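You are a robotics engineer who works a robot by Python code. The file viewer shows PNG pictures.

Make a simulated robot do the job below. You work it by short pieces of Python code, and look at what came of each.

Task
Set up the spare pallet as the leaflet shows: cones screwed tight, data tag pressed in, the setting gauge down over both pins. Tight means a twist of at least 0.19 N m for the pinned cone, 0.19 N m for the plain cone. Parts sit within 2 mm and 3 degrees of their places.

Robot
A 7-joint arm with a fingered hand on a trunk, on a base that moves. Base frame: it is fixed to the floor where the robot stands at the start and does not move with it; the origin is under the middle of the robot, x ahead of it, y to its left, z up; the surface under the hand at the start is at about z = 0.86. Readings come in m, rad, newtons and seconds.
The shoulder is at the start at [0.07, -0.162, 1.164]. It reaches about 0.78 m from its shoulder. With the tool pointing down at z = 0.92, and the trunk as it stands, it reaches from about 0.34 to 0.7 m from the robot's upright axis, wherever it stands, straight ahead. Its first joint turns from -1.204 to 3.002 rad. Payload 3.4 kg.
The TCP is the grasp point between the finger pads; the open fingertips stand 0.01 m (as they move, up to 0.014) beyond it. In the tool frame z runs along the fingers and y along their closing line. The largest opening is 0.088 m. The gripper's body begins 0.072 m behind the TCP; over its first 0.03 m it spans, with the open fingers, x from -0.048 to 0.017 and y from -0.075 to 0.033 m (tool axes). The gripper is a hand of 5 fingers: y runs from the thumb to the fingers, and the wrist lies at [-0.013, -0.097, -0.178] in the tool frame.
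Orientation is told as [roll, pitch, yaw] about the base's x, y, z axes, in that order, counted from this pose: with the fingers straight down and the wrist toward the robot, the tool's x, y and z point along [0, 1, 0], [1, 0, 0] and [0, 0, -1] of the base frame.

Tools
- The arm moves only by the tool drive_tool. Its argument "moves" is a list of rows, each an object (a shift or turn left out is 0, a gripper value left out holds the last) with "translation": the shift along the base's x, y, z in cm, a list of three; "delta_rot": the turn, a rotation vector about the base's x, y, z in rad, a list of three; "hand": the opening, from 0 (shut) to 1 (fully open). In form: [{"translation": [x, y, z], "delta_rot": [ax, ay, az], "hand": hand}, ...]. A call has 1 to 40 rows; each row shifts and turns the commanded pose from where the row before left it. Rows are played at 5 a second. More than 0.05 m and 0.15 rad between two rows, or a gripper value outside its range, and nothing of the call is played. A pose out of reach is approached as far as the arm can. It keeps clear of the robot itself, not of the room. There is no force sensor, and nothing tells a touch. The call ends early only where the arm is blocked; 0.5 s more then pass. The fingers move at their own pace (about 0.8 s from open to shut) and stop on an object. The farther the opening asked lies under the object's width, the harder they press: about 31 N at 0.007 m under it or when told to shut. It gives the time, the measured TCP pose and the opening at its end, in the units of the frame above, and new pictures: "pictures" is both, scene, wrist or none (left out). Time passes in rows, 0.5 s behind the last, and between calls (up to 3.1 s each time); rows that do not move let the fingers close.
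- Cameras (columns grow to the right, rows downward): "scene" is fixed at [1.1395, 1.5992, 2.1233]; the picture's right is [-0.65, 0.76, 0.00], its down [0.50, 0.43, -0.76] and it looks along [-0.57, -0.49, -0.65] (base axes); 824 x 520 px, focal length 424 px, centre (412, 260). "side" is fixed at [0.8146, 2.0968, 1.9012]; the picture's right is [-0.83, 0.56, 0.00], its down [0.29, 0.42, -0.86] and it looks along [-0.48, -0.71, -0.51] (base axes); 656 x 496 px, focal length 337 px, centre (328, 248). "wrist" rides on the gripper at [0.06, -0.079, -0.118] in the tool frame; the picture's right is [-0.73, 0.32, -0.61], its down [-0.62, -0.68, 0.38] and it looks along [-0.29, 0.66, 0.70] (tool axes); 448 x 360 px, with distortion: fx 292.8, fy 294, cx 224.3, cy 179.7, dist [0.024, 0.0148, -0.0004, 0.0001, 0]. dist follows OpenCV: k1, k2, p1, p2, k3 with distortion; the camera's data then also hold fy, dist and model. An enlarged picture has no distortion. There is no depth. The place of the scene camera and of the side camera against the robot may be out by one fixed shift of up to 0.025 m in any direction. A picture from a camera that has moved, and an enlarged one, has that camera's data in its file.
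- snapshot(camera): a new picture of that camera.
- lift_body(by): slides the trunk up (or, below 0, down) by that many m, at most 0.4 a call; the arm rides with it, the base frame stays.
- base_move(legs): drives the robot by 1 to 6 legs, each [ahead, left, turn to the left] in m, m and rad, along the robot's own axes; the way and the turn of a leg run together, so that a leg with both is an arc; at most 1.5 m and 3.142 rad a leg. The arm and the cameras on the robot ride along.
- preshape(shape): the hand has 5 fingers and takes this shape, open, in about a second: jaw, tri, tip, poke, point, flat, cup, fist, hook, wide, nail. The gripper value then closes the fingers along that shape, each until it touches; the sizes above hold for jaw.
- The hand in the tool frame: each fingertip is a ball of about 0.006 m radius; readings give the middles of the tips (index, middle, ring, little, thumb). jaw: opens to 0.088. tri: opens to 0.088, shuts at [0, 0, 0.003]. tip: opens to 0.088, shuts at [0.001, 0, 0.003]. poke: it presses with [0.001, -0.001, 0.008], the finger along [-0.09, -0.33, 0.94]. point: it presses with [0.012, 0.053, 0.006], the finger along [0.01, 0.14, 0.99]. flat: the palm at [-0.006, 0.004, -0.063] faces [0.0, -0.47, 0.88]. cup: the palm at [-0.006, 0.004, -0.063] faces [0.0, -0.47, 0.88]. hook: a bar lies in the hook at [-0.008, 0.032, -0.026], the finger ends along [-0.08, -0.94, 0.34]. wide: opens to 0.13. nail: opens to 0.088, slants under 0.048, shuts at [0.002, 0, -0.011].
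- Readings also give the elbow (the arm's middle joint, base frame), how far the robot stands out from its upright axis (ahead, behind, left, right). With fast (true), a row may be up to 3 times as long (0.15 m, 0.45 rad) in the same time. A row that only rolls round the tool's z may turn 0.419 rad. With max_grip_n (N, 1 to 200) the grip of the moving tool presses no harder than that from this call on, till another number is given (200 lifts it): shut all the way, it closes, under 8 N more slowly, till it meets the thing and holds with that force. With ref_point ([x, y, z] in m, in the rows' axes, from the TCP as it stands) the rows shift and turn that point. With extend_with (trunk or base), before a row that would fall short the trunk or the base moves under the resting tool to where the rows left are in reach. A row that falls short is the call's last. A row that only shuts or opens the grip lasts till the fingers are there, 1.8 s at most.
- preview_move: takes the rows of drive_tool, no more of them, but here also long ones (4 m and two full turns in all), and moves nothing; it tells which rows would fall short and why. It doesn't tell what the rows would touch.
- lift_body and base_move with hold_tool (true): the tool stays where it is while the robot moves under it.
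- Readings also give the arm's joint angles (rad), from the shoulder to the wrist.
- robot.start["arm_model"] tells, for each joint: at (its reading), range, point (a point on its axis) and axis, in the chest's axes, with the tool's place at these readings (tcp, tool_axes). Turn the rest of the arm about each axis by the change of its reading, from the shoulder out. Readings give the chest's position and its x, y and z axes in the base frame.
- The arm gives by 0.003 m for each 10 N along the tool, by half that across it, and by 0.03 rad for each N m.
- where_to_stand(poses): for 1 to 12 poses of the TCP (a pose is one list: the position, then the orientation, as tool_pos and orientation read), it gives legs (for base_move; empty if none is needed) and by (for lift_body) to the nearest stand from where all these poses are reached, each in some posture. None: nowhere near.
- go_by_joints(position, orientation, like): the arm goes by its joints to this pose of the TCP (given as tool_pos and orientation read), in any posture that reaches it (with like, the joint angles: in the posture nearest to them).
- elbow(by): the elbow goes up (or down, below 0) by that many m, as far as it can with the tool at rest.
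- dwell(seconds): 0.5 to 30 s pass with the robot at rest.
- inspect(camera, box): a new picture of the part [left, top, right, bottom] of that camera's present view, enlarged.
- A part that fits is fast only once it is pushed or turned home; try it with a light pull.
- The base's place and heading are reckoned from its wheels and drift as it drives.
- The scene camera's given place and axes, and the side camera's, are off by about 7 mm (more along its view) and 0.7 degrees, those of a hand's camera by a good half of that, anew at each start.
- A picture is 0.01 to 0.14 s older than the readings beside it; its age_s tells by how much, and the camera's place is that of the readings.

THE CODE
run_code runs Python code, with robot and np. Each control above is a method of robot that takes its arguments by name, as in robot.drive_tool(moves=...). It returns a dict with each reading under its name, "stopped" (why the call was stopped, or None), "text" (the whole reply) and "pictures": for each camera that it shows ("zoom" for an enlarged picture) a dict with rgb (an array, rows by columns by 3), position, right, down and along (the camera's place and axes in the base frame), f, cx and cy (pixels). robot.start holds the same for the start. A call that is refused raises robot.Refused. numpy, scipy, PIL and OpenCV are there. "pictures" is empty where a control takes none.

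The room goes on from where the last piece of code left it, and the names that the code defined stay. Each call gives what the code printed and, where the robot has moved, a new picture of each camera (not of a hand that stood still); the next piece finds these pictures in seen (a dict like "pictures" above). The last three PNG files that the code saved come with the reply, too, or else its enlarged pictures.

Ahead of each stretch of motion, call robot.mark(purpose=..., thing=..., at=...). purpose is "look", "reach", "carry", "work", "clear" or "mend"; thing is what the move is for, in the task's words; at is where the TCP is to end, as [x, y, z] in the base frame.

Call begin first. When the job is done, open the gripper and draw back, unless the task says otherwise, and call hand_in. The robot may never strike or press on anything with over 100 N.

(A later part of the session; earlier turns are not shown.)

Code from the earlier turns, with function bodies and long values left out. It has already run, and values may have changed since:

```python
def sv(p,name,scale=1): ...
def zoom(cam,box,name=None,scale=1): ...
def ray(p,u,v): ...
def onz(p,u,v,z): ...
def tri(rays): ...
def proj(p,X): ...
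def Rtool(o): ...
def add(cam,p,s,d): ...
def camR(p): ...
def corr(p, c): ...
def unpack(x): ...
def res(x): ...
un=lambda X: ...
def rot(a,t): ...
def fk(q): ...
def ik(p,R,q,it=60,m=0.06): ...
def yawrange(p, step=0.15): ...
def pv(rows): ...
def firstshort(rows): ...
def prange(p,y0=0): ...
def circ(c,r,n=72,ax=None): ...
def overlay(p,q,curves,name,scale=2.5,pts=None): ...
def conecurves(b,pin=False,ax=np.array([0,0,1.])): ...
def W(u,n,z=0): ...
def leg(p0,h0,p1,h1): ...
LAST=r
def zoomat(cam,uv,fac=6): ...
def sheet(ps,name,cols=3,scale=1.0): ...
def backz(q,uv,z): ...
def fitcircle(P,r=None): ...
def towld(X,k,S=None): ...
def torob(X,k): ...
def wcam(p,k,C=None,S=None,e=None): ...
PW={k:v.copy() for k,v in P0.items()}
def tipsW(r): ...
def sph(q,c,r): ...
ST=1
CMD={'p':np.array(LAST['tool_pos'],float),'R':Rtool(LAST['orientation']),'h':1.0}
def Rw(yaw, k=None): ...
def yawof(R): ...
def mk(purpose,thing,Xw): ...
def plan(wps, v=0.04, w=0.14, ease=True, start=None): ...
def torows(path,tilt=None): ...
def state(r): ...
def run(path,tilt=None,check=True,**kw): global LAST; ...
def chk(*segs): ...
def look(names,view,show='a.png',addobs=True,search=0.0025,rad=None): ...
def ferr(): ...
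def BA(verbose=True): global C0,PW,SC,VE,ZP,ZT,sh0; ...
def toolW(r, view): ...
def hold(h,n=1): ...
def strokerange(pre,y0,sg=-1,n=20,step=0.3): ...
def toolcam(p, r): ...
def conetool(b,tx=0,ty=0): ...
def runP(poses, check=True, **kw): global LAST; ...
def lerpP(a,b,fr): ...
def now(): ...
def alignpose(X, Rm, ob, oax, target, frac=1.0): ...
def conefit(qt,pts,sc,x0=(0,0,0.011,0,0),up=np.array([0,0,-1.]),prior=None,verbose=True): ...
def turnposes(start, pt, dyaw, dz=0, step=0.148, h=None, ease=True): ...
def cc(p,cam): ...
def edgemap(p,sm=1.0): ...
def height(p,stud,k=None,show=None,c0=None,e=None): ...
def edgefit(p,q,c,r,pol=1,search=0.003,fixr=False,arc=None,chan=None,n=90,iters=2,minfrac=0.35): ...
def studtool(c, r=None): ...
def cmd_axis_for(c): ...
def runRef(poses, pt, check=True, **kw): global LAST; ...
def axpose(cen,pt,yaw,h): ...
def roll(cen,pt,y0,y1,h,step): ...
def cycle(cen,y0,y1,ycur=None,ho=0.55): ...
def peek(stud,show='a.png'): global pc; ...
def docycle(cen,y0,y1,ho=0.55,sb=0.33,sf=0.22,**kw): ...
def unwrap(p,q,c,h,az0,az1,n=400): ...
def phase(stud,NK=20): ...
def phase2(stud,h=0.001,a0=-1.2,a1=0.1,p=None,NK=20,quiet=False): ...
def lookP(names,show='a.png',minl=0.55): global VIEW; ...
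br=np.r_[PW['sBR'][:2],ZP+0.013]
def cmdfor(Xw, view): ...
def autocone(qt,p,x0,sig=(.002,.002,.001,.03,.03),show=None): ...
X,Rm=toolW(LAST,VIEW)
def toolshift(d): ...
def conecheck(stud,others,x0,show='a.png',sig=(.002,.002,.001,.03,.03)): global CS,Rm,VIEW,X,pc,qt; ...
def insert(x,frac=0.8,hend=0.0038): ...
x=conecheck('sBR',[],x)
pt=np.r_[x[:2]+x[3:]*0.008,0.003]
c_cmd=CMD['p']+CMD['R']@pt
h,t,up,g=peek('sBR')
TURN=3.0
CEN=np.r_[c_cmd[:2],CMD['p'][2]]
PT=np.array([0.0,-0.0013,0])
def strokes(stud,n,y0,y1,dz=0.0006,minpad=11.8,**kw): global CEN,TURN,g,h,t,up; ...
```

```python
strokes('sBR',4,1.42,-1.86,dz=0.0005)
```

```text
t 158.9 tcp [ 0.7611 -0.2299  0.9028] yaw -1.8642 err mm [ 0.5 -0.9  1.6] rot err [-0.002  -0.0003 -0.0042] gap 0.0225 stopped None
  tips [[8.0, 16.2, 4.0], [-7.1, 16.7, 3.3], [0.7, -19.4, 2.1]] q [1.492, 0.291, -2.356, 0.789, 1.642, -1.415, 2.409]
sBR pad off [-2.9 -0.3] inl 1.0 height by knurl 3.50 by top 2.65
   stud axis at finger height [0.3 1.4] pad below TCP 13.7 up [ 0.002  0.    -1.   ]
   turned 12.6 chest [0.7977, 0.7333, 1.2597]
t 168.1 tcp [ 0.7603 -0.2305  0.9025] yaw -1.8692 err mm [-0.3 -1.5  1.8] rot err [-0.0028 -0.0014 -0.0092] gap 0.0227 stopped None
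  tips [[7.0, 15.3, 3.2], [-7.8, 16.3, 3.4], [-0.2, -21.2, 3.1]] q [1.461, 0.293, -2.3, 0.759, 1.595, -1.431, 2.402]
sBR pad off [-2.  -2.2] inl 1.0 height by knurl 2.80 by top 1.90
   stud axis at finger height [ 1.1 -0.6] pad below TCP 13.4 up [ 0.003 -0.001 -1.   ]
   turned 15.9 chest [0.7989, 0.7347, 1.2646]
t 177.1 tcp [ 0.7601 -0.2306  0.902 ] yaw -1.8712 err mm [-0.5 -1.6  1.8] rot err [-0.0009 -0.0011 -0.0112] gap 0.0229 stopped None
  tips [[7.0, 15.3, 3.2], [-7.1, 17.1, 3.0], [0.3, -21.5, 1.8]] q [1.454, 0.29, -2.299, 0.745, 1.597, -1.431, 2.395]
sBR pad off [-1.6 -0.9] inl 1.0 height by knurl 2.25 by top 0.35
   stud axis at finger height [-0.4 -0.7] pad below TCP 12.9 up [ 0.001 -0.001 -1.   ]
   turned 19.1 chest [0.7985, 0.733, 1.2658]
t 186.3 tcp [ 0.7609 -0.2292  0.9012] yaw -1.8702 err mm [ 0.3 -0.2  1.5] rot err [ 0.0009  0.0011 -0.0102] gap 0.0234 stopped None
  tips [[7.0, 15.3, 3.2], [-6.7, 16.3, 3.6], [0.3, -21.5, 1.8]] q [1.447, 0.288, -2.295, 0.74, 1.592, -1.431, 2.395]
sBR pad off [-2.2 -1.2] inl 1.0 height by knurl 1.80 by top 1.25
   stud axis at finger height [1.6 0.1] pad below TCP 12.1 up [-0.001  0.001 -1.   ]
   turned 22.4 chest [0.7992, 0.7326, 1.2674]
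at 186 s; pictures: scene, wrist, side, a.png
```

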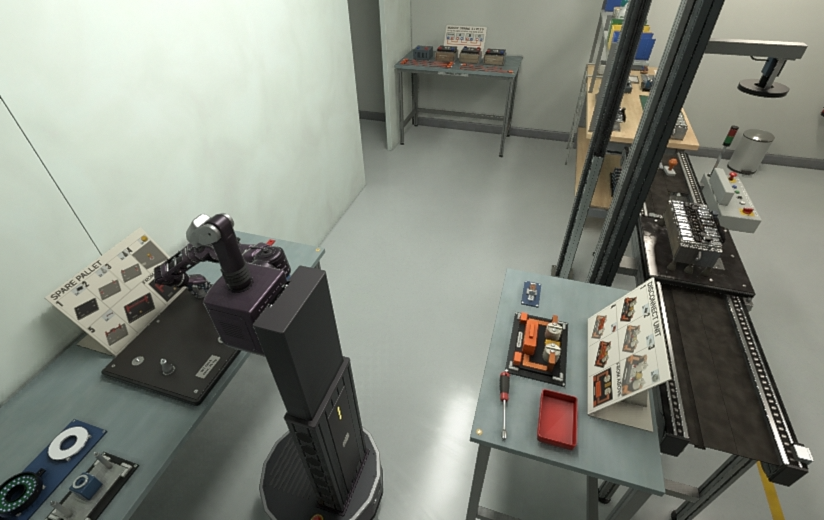

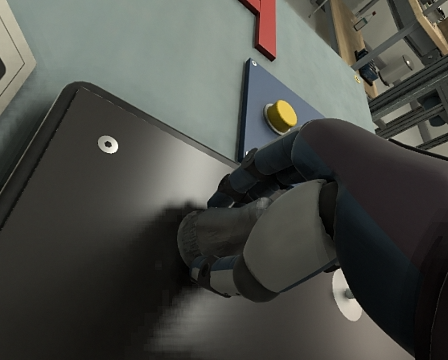

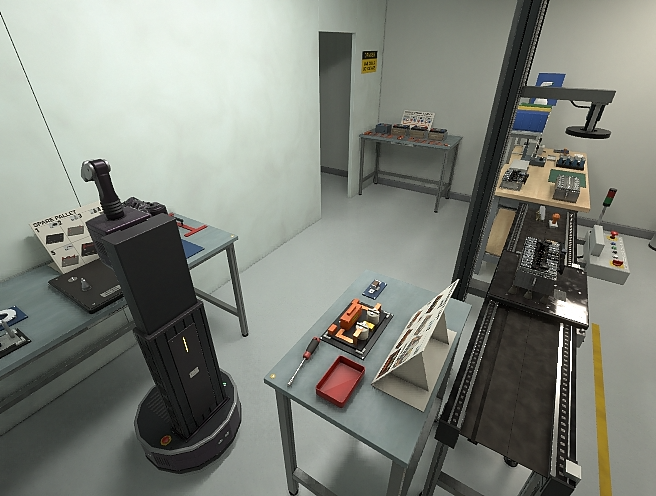

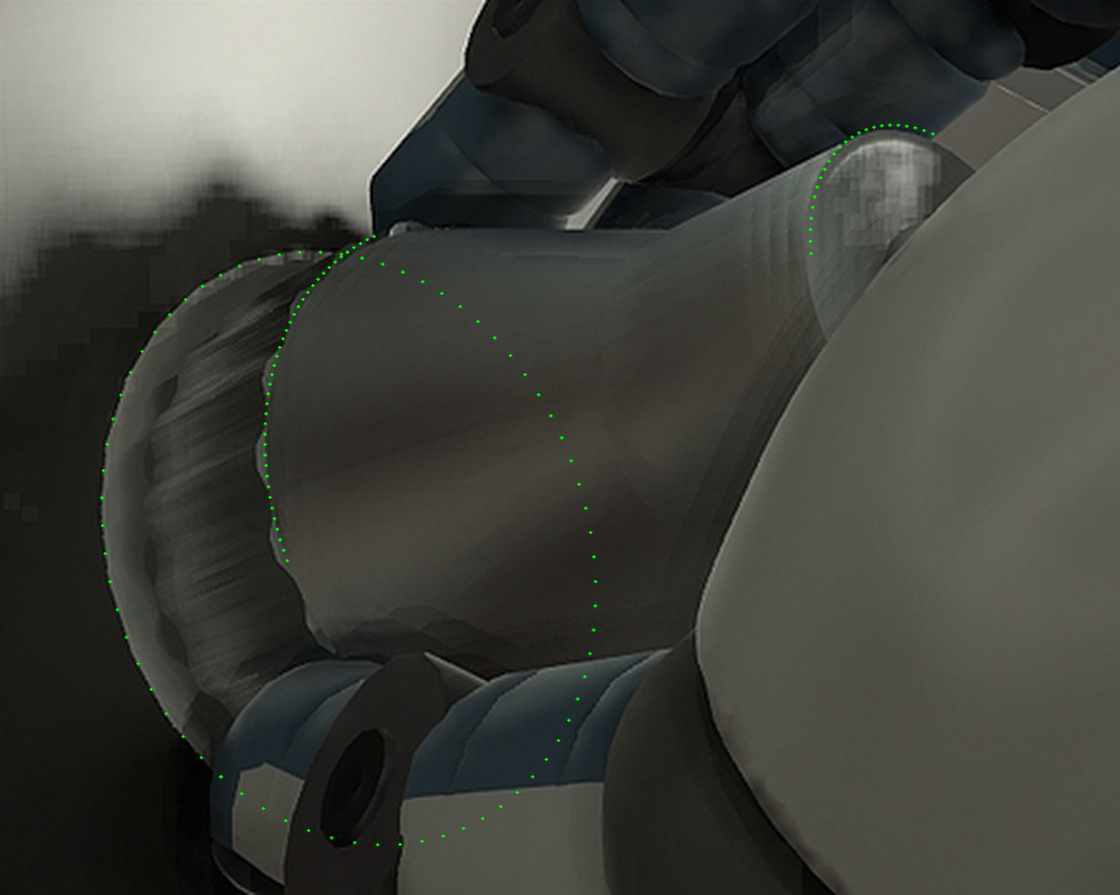

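```python
CEN=CEN-[0,0,0.0004]
r=docycle(CEN,1.42,-1.35);TURN+=2.77
h,t,up,g=peek('sBR');b=phase2('sBR',0.0007);print(TURN)
```

```text
t 195.2 tcp [ 0.7616 -0.2296  0.9003] yaw -1.3512 err mm [1. 0. 1.] rot err [-0.0066 -0.0012 -0.0012] gap 0.0248 stopped None
  tips [[7.0, 15.3, 3.2], [-7.4, 16.7, 3.6], [0.3, -21.5, 1.8]] q [1.44, 0.534, -2.051, 1.196, 1.077, -1.372, 2.243]
sBR pad off [-1.4 -1.8] inl 1.0 height by knurl 1.00 by top 0.10
   stud axis at finger height [1.6 0.9] pad below TCP 11.2 up [ 0.006  0.003 -1.   ]
   teeth: phase in room -0.093  height 0.60  score 0.65
25.190000000000005
at 195 s; pictures: scene, wrist, side, a.png
```

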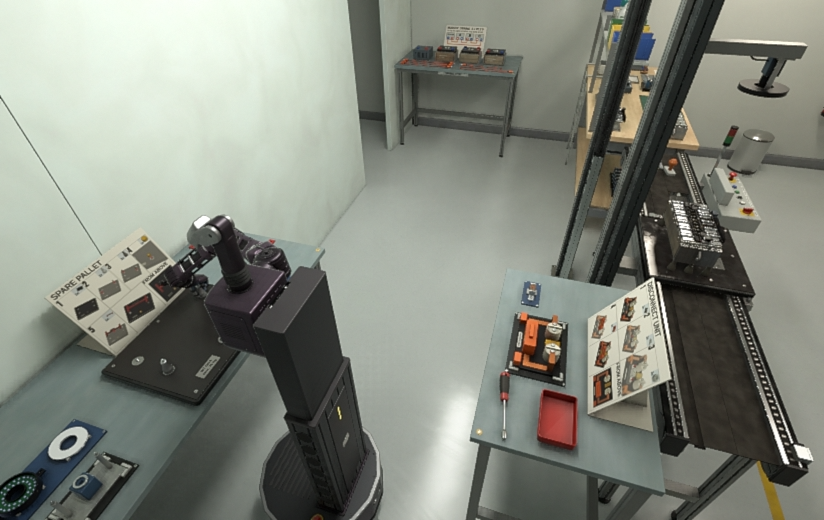

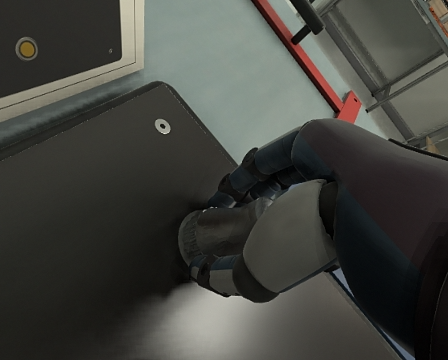

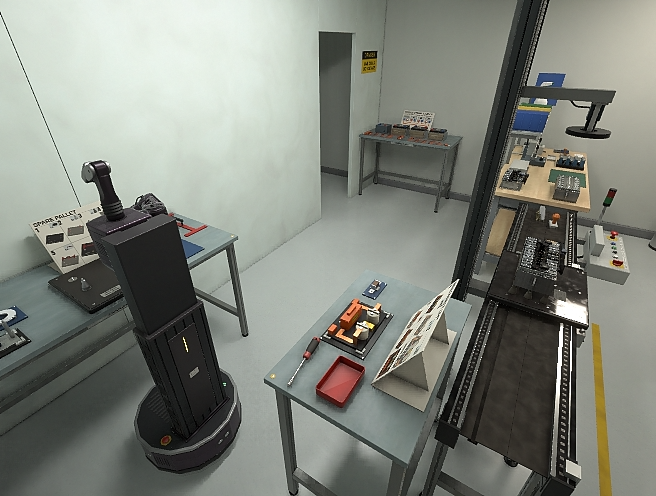

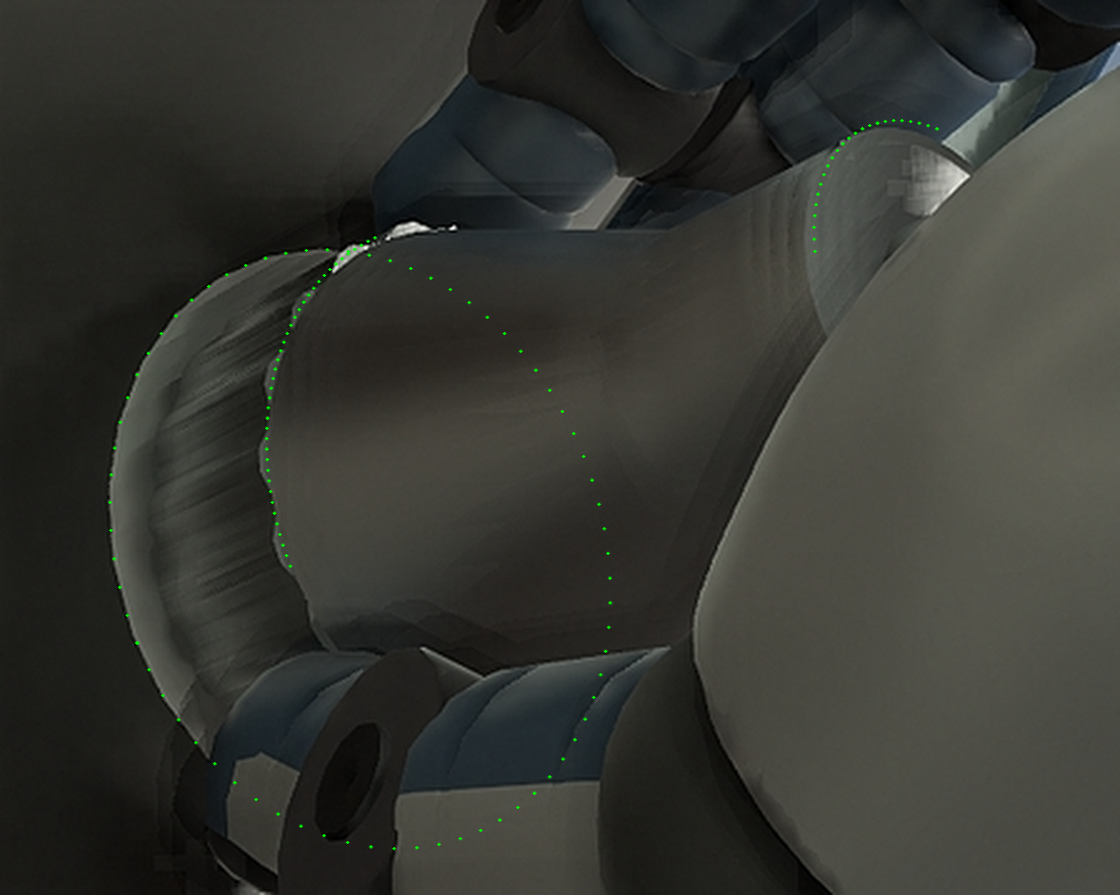

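```python
def twist(stud,dy,n=30,step=0.12):
    global TURN,h,t,up,g,b
    y=CMD['yaw'];ph0=b[2]
    r=runRef(roll(CEN,PT,y,y-dy,0.0,step),PT,max_grip_n=n);TURN+=dy
    h,t,up,g=peek(stud);b=phase2(stud,0.0006)
    P_=2*np.pi/20;print('   cone turned (mod tooth) %.3f ; hand %.3f (mod tooth %.3f)'%((ph0-b[2])%P_,dy,dy%P_),'total',round(TURN,2))
twist('sBR',0.43)
```

```text
t 196.7 tcp [ 0.7611 -0.2295  0.9002] yaw -1.7802 err mm [ 0.5 -0.4  0.9] rot err [-0.0034  0.0013 -0.0002] gap 0.019 stopped None
  tips [[7.9, 13.5, 2.7], [-12.0, 15.0, 3.4], [-0.2, -19.7, 2.1]] q [1.457, 0.332, -2.253, 0.84, 1.492, -1.412, 2.391]
sBR pad off [-1.2 -0.7] inl 1.0 height by knurl 1.05 by top -0.20
   stud axis at finger height [ 0.7 -0.3] pad below TCP 11.1 up [ 0.003  0.002 -1.   ]
   teeth: phase in room 0.135  height 0.50  score 0.70
   cone turned (mod tooth) 0.086 ; hand 0.430 (mod tooth 0.116) total 25.62
at 197 s; pictures: scene, wrist, side, a.png
```

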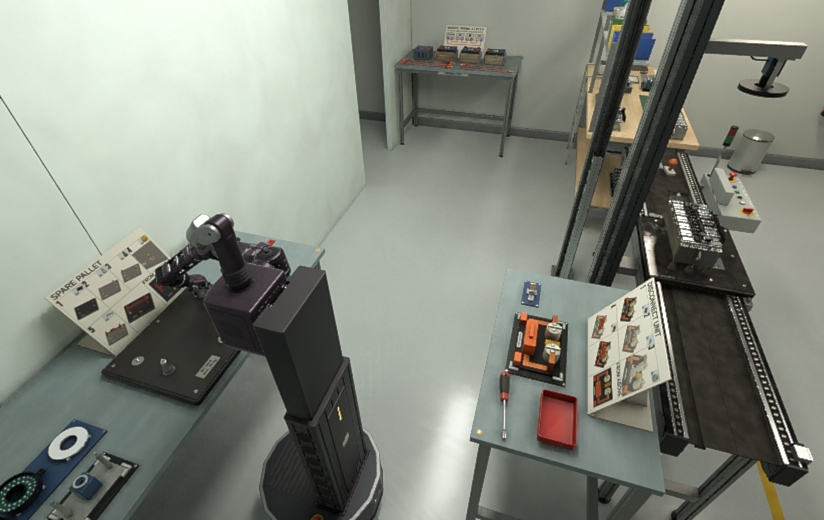

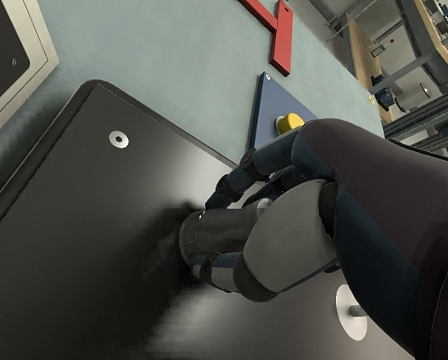

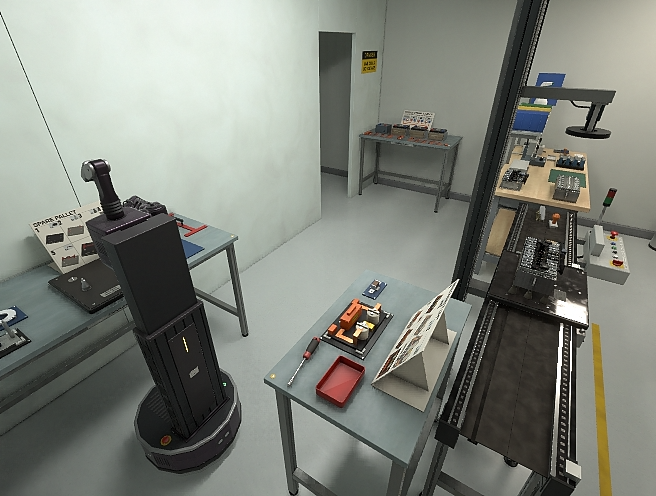

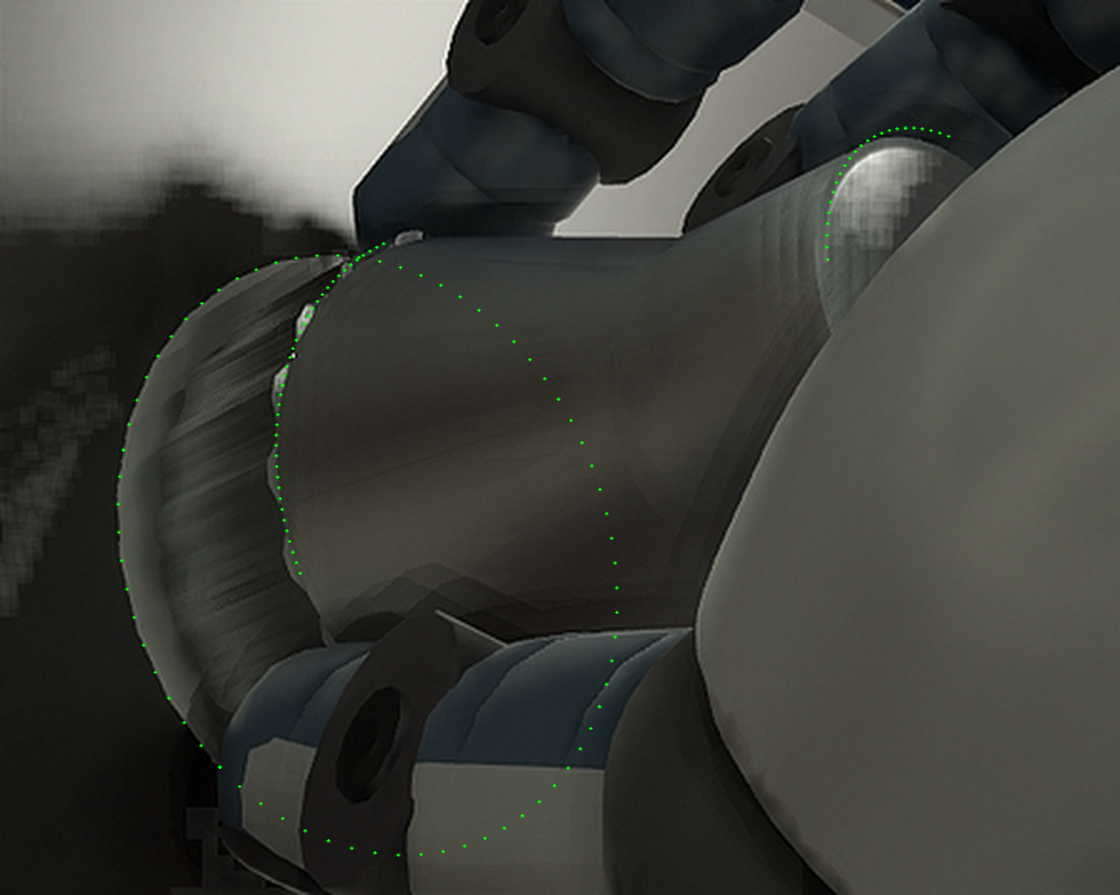

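```python
def regrip(y0,n=20,ho=0.55):
    yc=CMD['yaw']
    return runRef([(CMD['p'].copy(),CMD['R'].copy(),ho),axpose(CEN,PT,yc+0.12,ho)]+roll(CEN,PT,yc+0.12,y0,ho,0.33)+[axpose(CEN,PT,y0,0.0)],PT,max_grip_n=n)
r=regrip(0.0,20)
h,t,up,g=peek('sBR',None);b=phase2('sBR',0.0006)
twist('sBR',0.45,20)
```

```text
t 202.0 tcp [ 0.7623 -0.2312  0.902 ] yaw -0.0042 err mm [ 0.5 -0.6  2.7] rot err [-0.0055 -0.0025 -0.0042] gap 0.0231 stopped None
  tips [[8.1, 14.7, 2.9], [-6.7, 16.8, 3.8], [1.2, -22.5, 1.8]] q [1.524, 0.855, -2.189, 1.468, 0.792, -0.504, 1.262]
sBR pad off [ 1.2 -1.9] inl 1.0 height by knurl 0.95 by top -0.00
   stud axis at finger height [1.4 0.2] pad below TCP 12.9 up [ 0.     0.006 -1.   ]
   teeth: phase in room 0.131  height 0.50  score 0.71
t 203.5 tcp [ 0.764  -0.2327  0.901 ] yaw -0.4432 err mm [ 2.7 -2.2  1.7] rot err [-0.0031 -0.0039  0.0068] gap 0.0193 stopped None
  tips [[7.7, 13.0, 4.1], [-5.0, 17.6, 3.8], [-5.0, -21.0, 1.7]] q [1.445, 0.808, -2.044, 1.503, 0.71, -0.894, 1.665]
sBR pad off [-1.3 -1.7] inl 1.0 height by knurl 1.05 by top 0.70
   stud axis at finger height [-3.1 -0.2] pad below TCP 11.9 up [ 0.004  0.003 -1.   ]
   teeth: phase in room 0.063  height 0.70  score 0.72
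   cone turned (mod tooth) 0.068 ; hand 0.450 (mod tooth 0.136) total 26.07
at 203 s; pictures: scene, wrist, side, a.png
```

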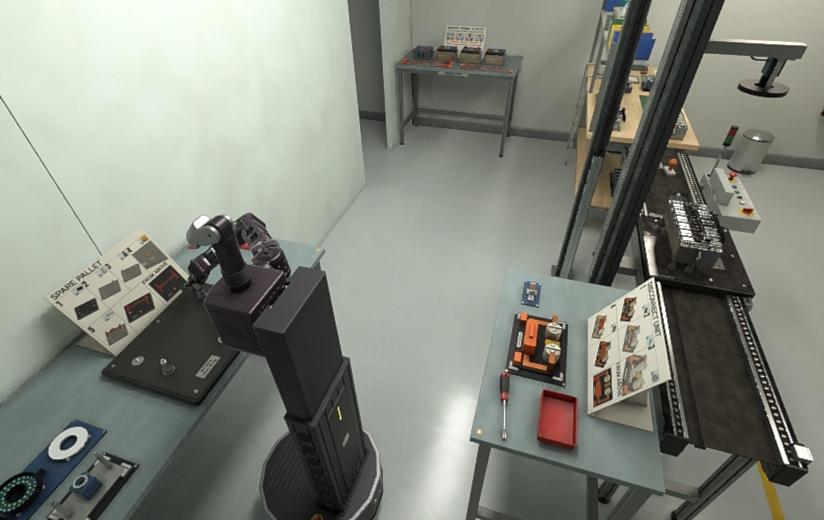

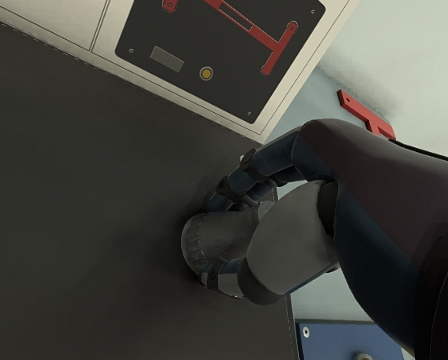

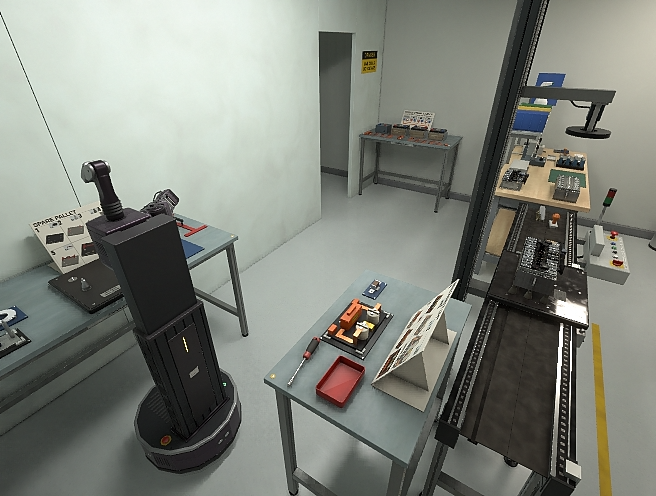

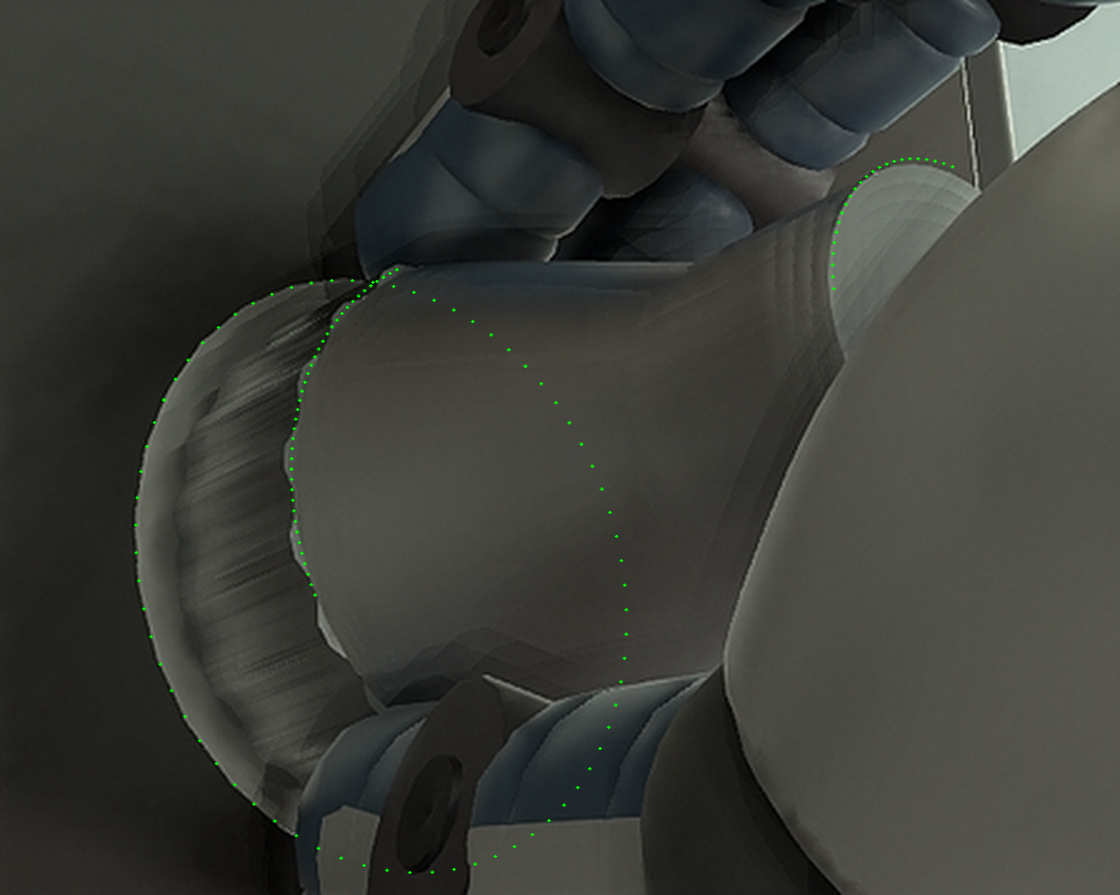

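```python
def finalgrip(stud,n=30,dx=0.001):
    global PT,b,h,t,up,g
    PT=PT+[dx,0,0];y=CMD['yaw']
    r=runRef([(CMD['p'].copy(),CMD['R'].copy(),0.45),axpose(CEN,PT,y,0.45),axpose(CEN,PT,y,0.0)],PT,max_grip_n=n)
    h,t,up,g=peek(stud,None);b=phase2(stud,0.0006)
CEN=CEN-[0,0,0.0004]
finalgrip('sBR')
twist('sBR',0.28,30,0.1)
```

```text
t 205.6 tcp [ 0.7603 -0.2277  0.9   ] yaw -0.4552 err mm [-0.1  2.4  1.1] rot err [-0.003  -0.0019 -0.0052] gap 0.0271 stopped None
  tips [[7.1, 19.3, 2.6], [-7.6, 18.1, 3.2], [-0.1, -19.2, 2.7]] q [1.443, 0.81, -2.046, 1.501, 0.716, -0.901, 1.667]
sBR pad off [-0.1 -1.4] inl 1.0 height by knurl 1.05 by top 0.55
   stud axis at finger height [3.3 2. ] pad below TCP 10.9 up [ 0.002  0.003 -1.   ]
   teeth: phase in room 0.043  height 0.60  score 0.70
t 207.0 tcp [ 0.7605 -0.2278  0.9   ] yaw -0.7312 err mm [0.3 1.8 1.1] rot err [-0.0072 -0.003  -0.0012] gap 0.0195 stopped None
  tips [[9.7, 17.4, 3.0], [-10.3, 14.1, 3.4], [-3.7, -16.6, 2.1]] q [1.428, 0.74, -2.023, 1.464, 0.764, -1.096, 1.883]
sBR pad off [-1.2 -1.6] inl 1.0 height by knurl 1.05 by top 0.45
   stud axis at finger height [2.8 1.9] pad below TCP 11.0 up [ 0.005  0.006 -1.   ]
   teeth: phase in room 0.043  height 0.60  score 0.68
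   cone turned (mod tooth) 0.000 ; hand 0.280 (mod tooth 0.280) total 26.35
at 207 s; pictures: scene, wrist, side, a.png
```

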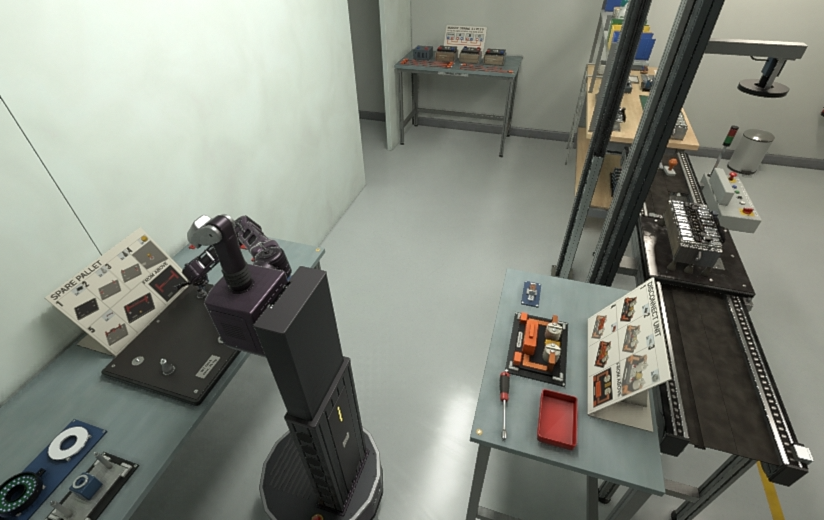

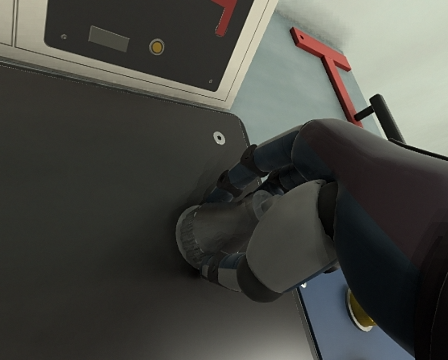

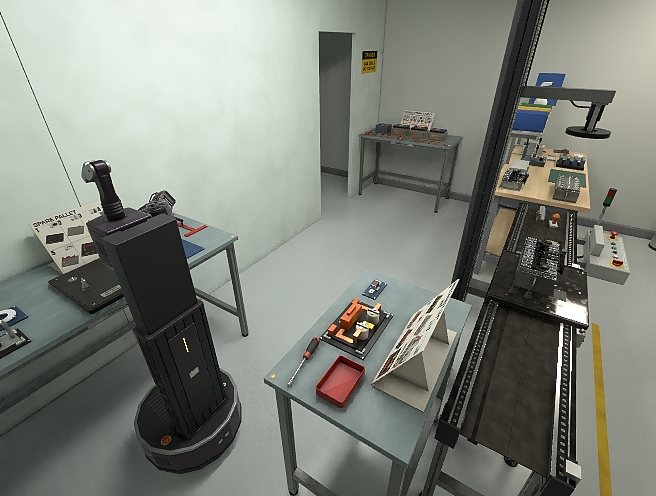

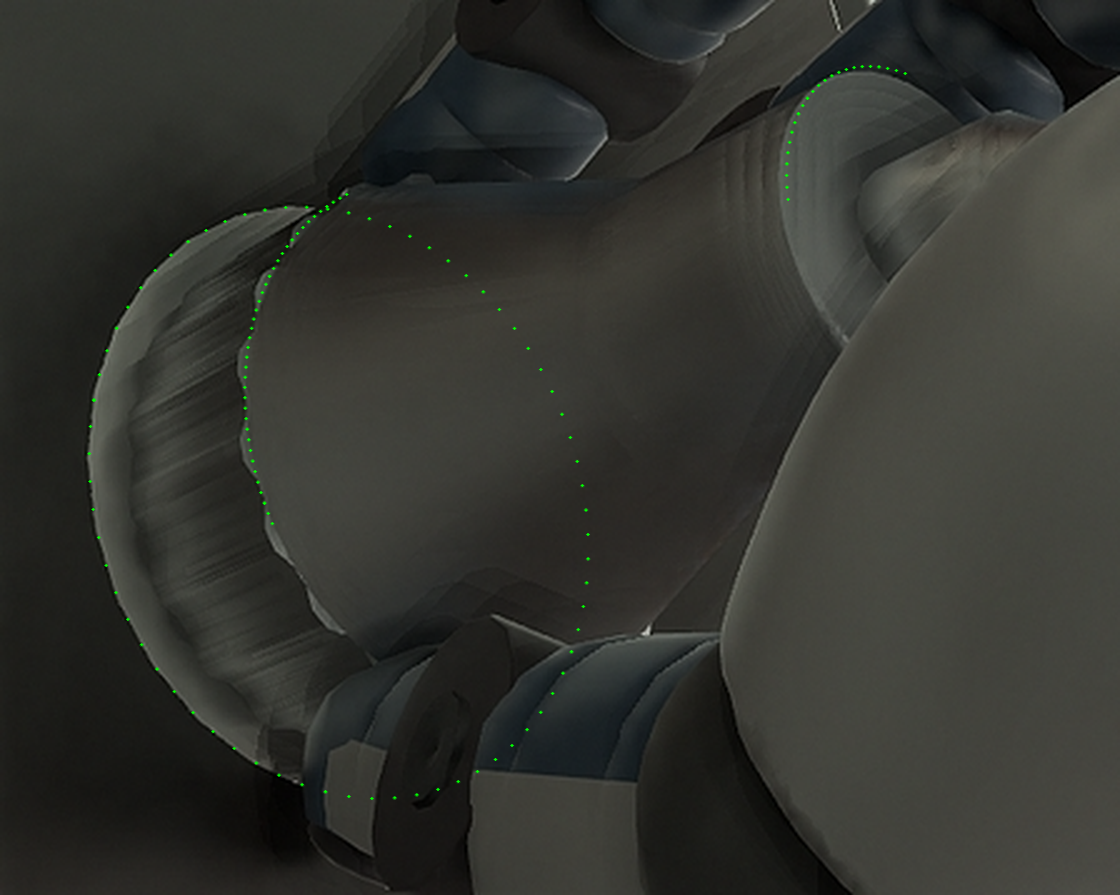

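```python
twist('sBR',0.16,30,0.08)
```

```text
t 208.0 tcp [ 0.7605 -0.228   0.8998] yaw -0.8882 err mm [0.3 1.4 0.9] rot err [-0.0045  0.0022  0.0018] gap 0.019 stopped None
  tips [[9.7, 17.4, 3.0], [-8.9, 15.1, 2.7], [-5.7, -16.6, 1.4]] q [1.41, 0.695, -1.991, 1.414, 0.812, -1.197, 1.969]
sBR pad off [-1.1 -2.8] inl 1.0 height by knurl 0.95 by top 0.30
   stud axis at finger height [3.9 2. ] pad below TCP 10.7 up [ 0.     0.005 -1.   ]
   teeth: phase in room 0.023  height 0.60  score 0.70
   cone turned (mod tooth) 0.020 ; hand 0.160 (mod tooth 0.160) total 26.51
at 208 s; pictures: scene, wrist, side, a.png
```

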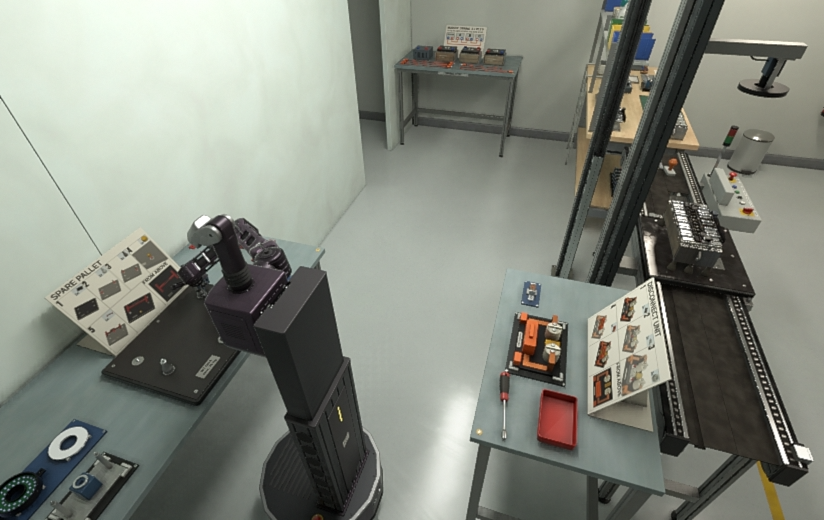

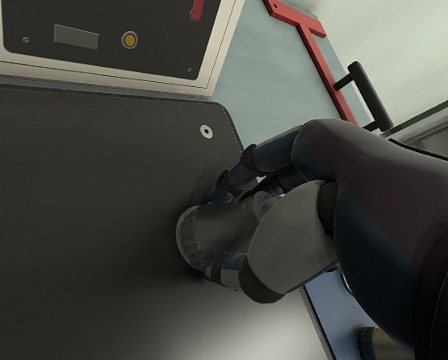

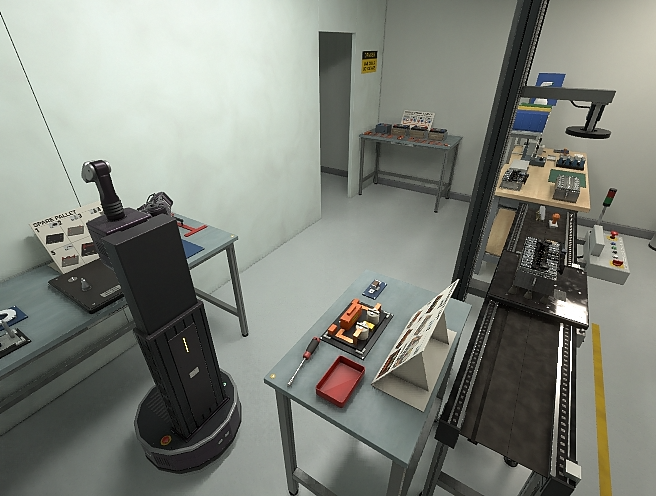

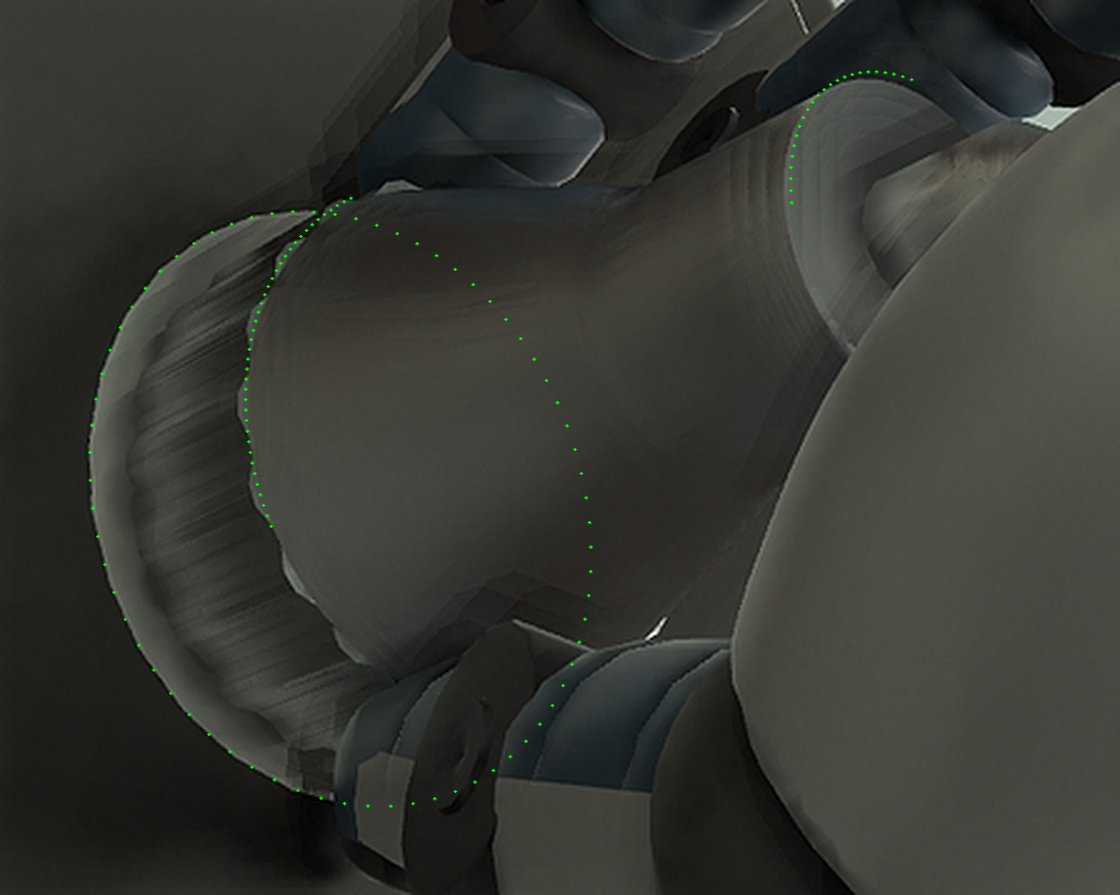

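```python
twist('sBR',0.2,30,0.08)
```

```text
t 209.3 tcp [ 0.7591 -0.2259  0.8995] yaw -1.0872 err mm [-1.1  3.1  0.6] rot err [-0.0033  0.0039  0.0028] gap 0.0189 stopped None
  tips [[9.7, 17.4, 3.0], [-10.4, 13.7, 2.2], [-3.6, -17.3, 2.3]] q [1.396, 0.632, -1.983, 1.33, 0.89, -1.293, 2.089]
sBR pad off [-0.7 -2.2] inl 1.0 height by knurl 1.00 by top 0.45
   stud axis at finger height [6.4 0.3] pad below TCP 10.4 up [-0.001  0.005 -1.   ]
   teeth: phase in room -0.153  height 0.50  score 0.69
   cone turned (mod tooth) 0.176 ; hand 0.200 (mod tooth 0.200) total 26.71
at 209 s; pictures: scene, wrist, side, a.png
```

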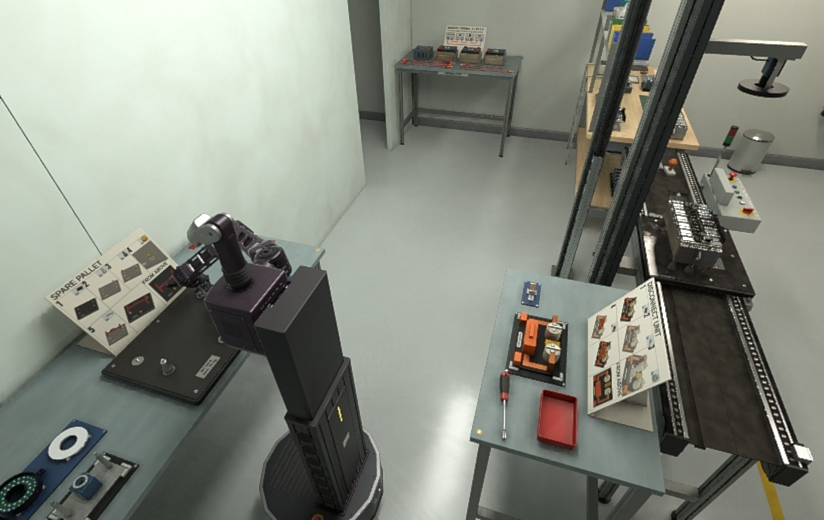

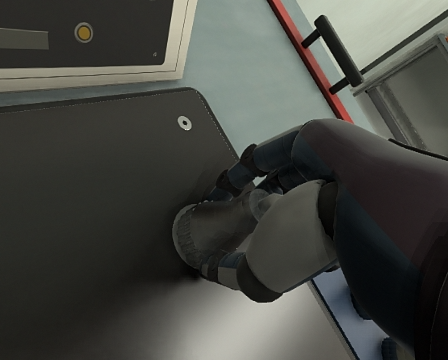

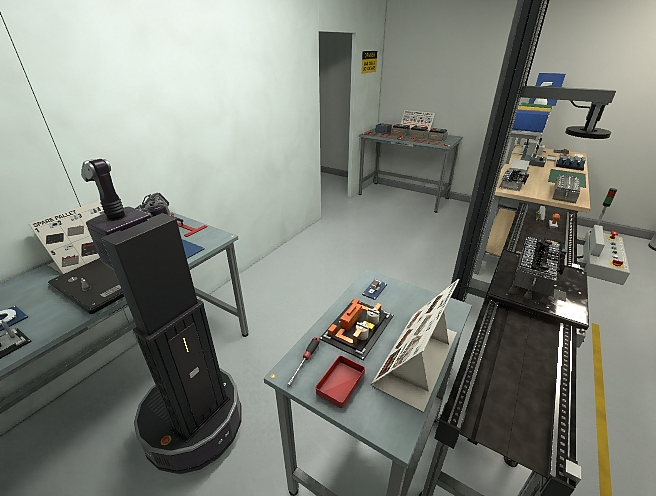

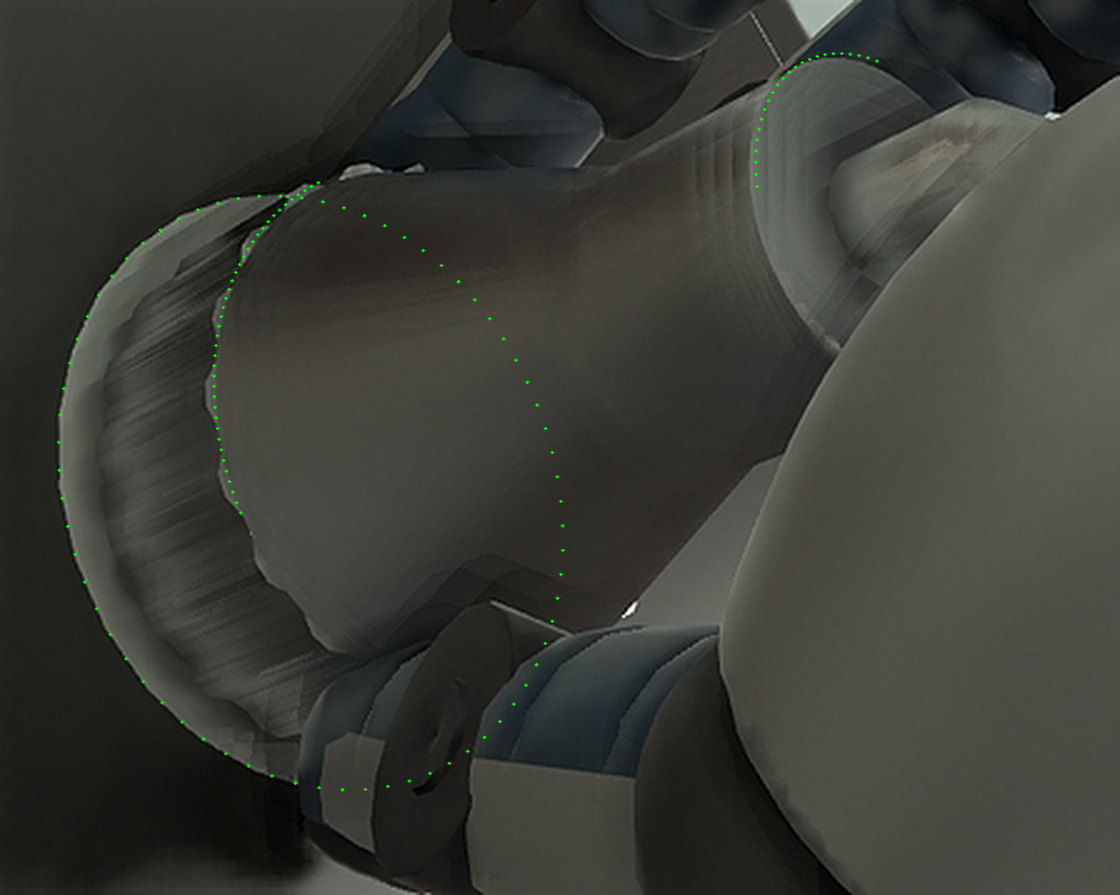

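```python
PT=PT-[0.0015,0,0]
r=regrip(-0.3,18)
h,t,up,g=peek('sBR',None);b=phase2('sBR',0.0006)
twist('sBR',0.47,18)
```

```text
t 213.5 tcp [ 0.7624 -0.2304  0.9008] yaw -0.3062 err mm [0.5 0.3 1.9] rot err [-0.0025  0.0037 -0.0062] gap 0.021 stopped None
  tips [[7.4, 16.0, 2.6], [-7.8, 15.7, 2.6], [0.9, -20.8, 2.7]] q [1.47, 0.817, -2.108, 1.491, 0.712, -0.768, 1.569]
sBR pad off [-0.4 -2.2] inl 0.99 height by knurl 0.80 by top -0.05
   stud axis at finger height [0.1 1.3] pad below TCP 11.7 up [-0.004  0.002 -1.   ]
   teeth: phase in room 0.155  height 0.40  score 0.69
t 214.9 tcp [ 0.7634 -0.2325  0.8998] yaw -0.7542 err mm [ 2.1 -1.9  0.9] rot err [-0.0019  0.0007  0.0158] gap 0.0195 stopped None
  tips [[9.1, 13.9, 3.9], [-5.6, 17.5, 3.8], [-6.1, -19.5, 2.1]] q [1.45, 0.714, -2.056, 1.445, 0.796, -1.098, 1.908]
sBR pad off [-1.7 -2. ] inl 1.0 height by knurl 0.85 by top 0.20
   stud axis at finger height [-2.6  1.1] pad below TCP 10.7 up [-0.     0.002 -1.   ]
   teeth: phase in room 0.155  height 0.50  score 0.72
   cone turned (mod tooth) 0.000 ; hand 0.470 (mod tooth 0.156) total 27.18
at 215 s; pictures: scene, wrist, side, a.png
```

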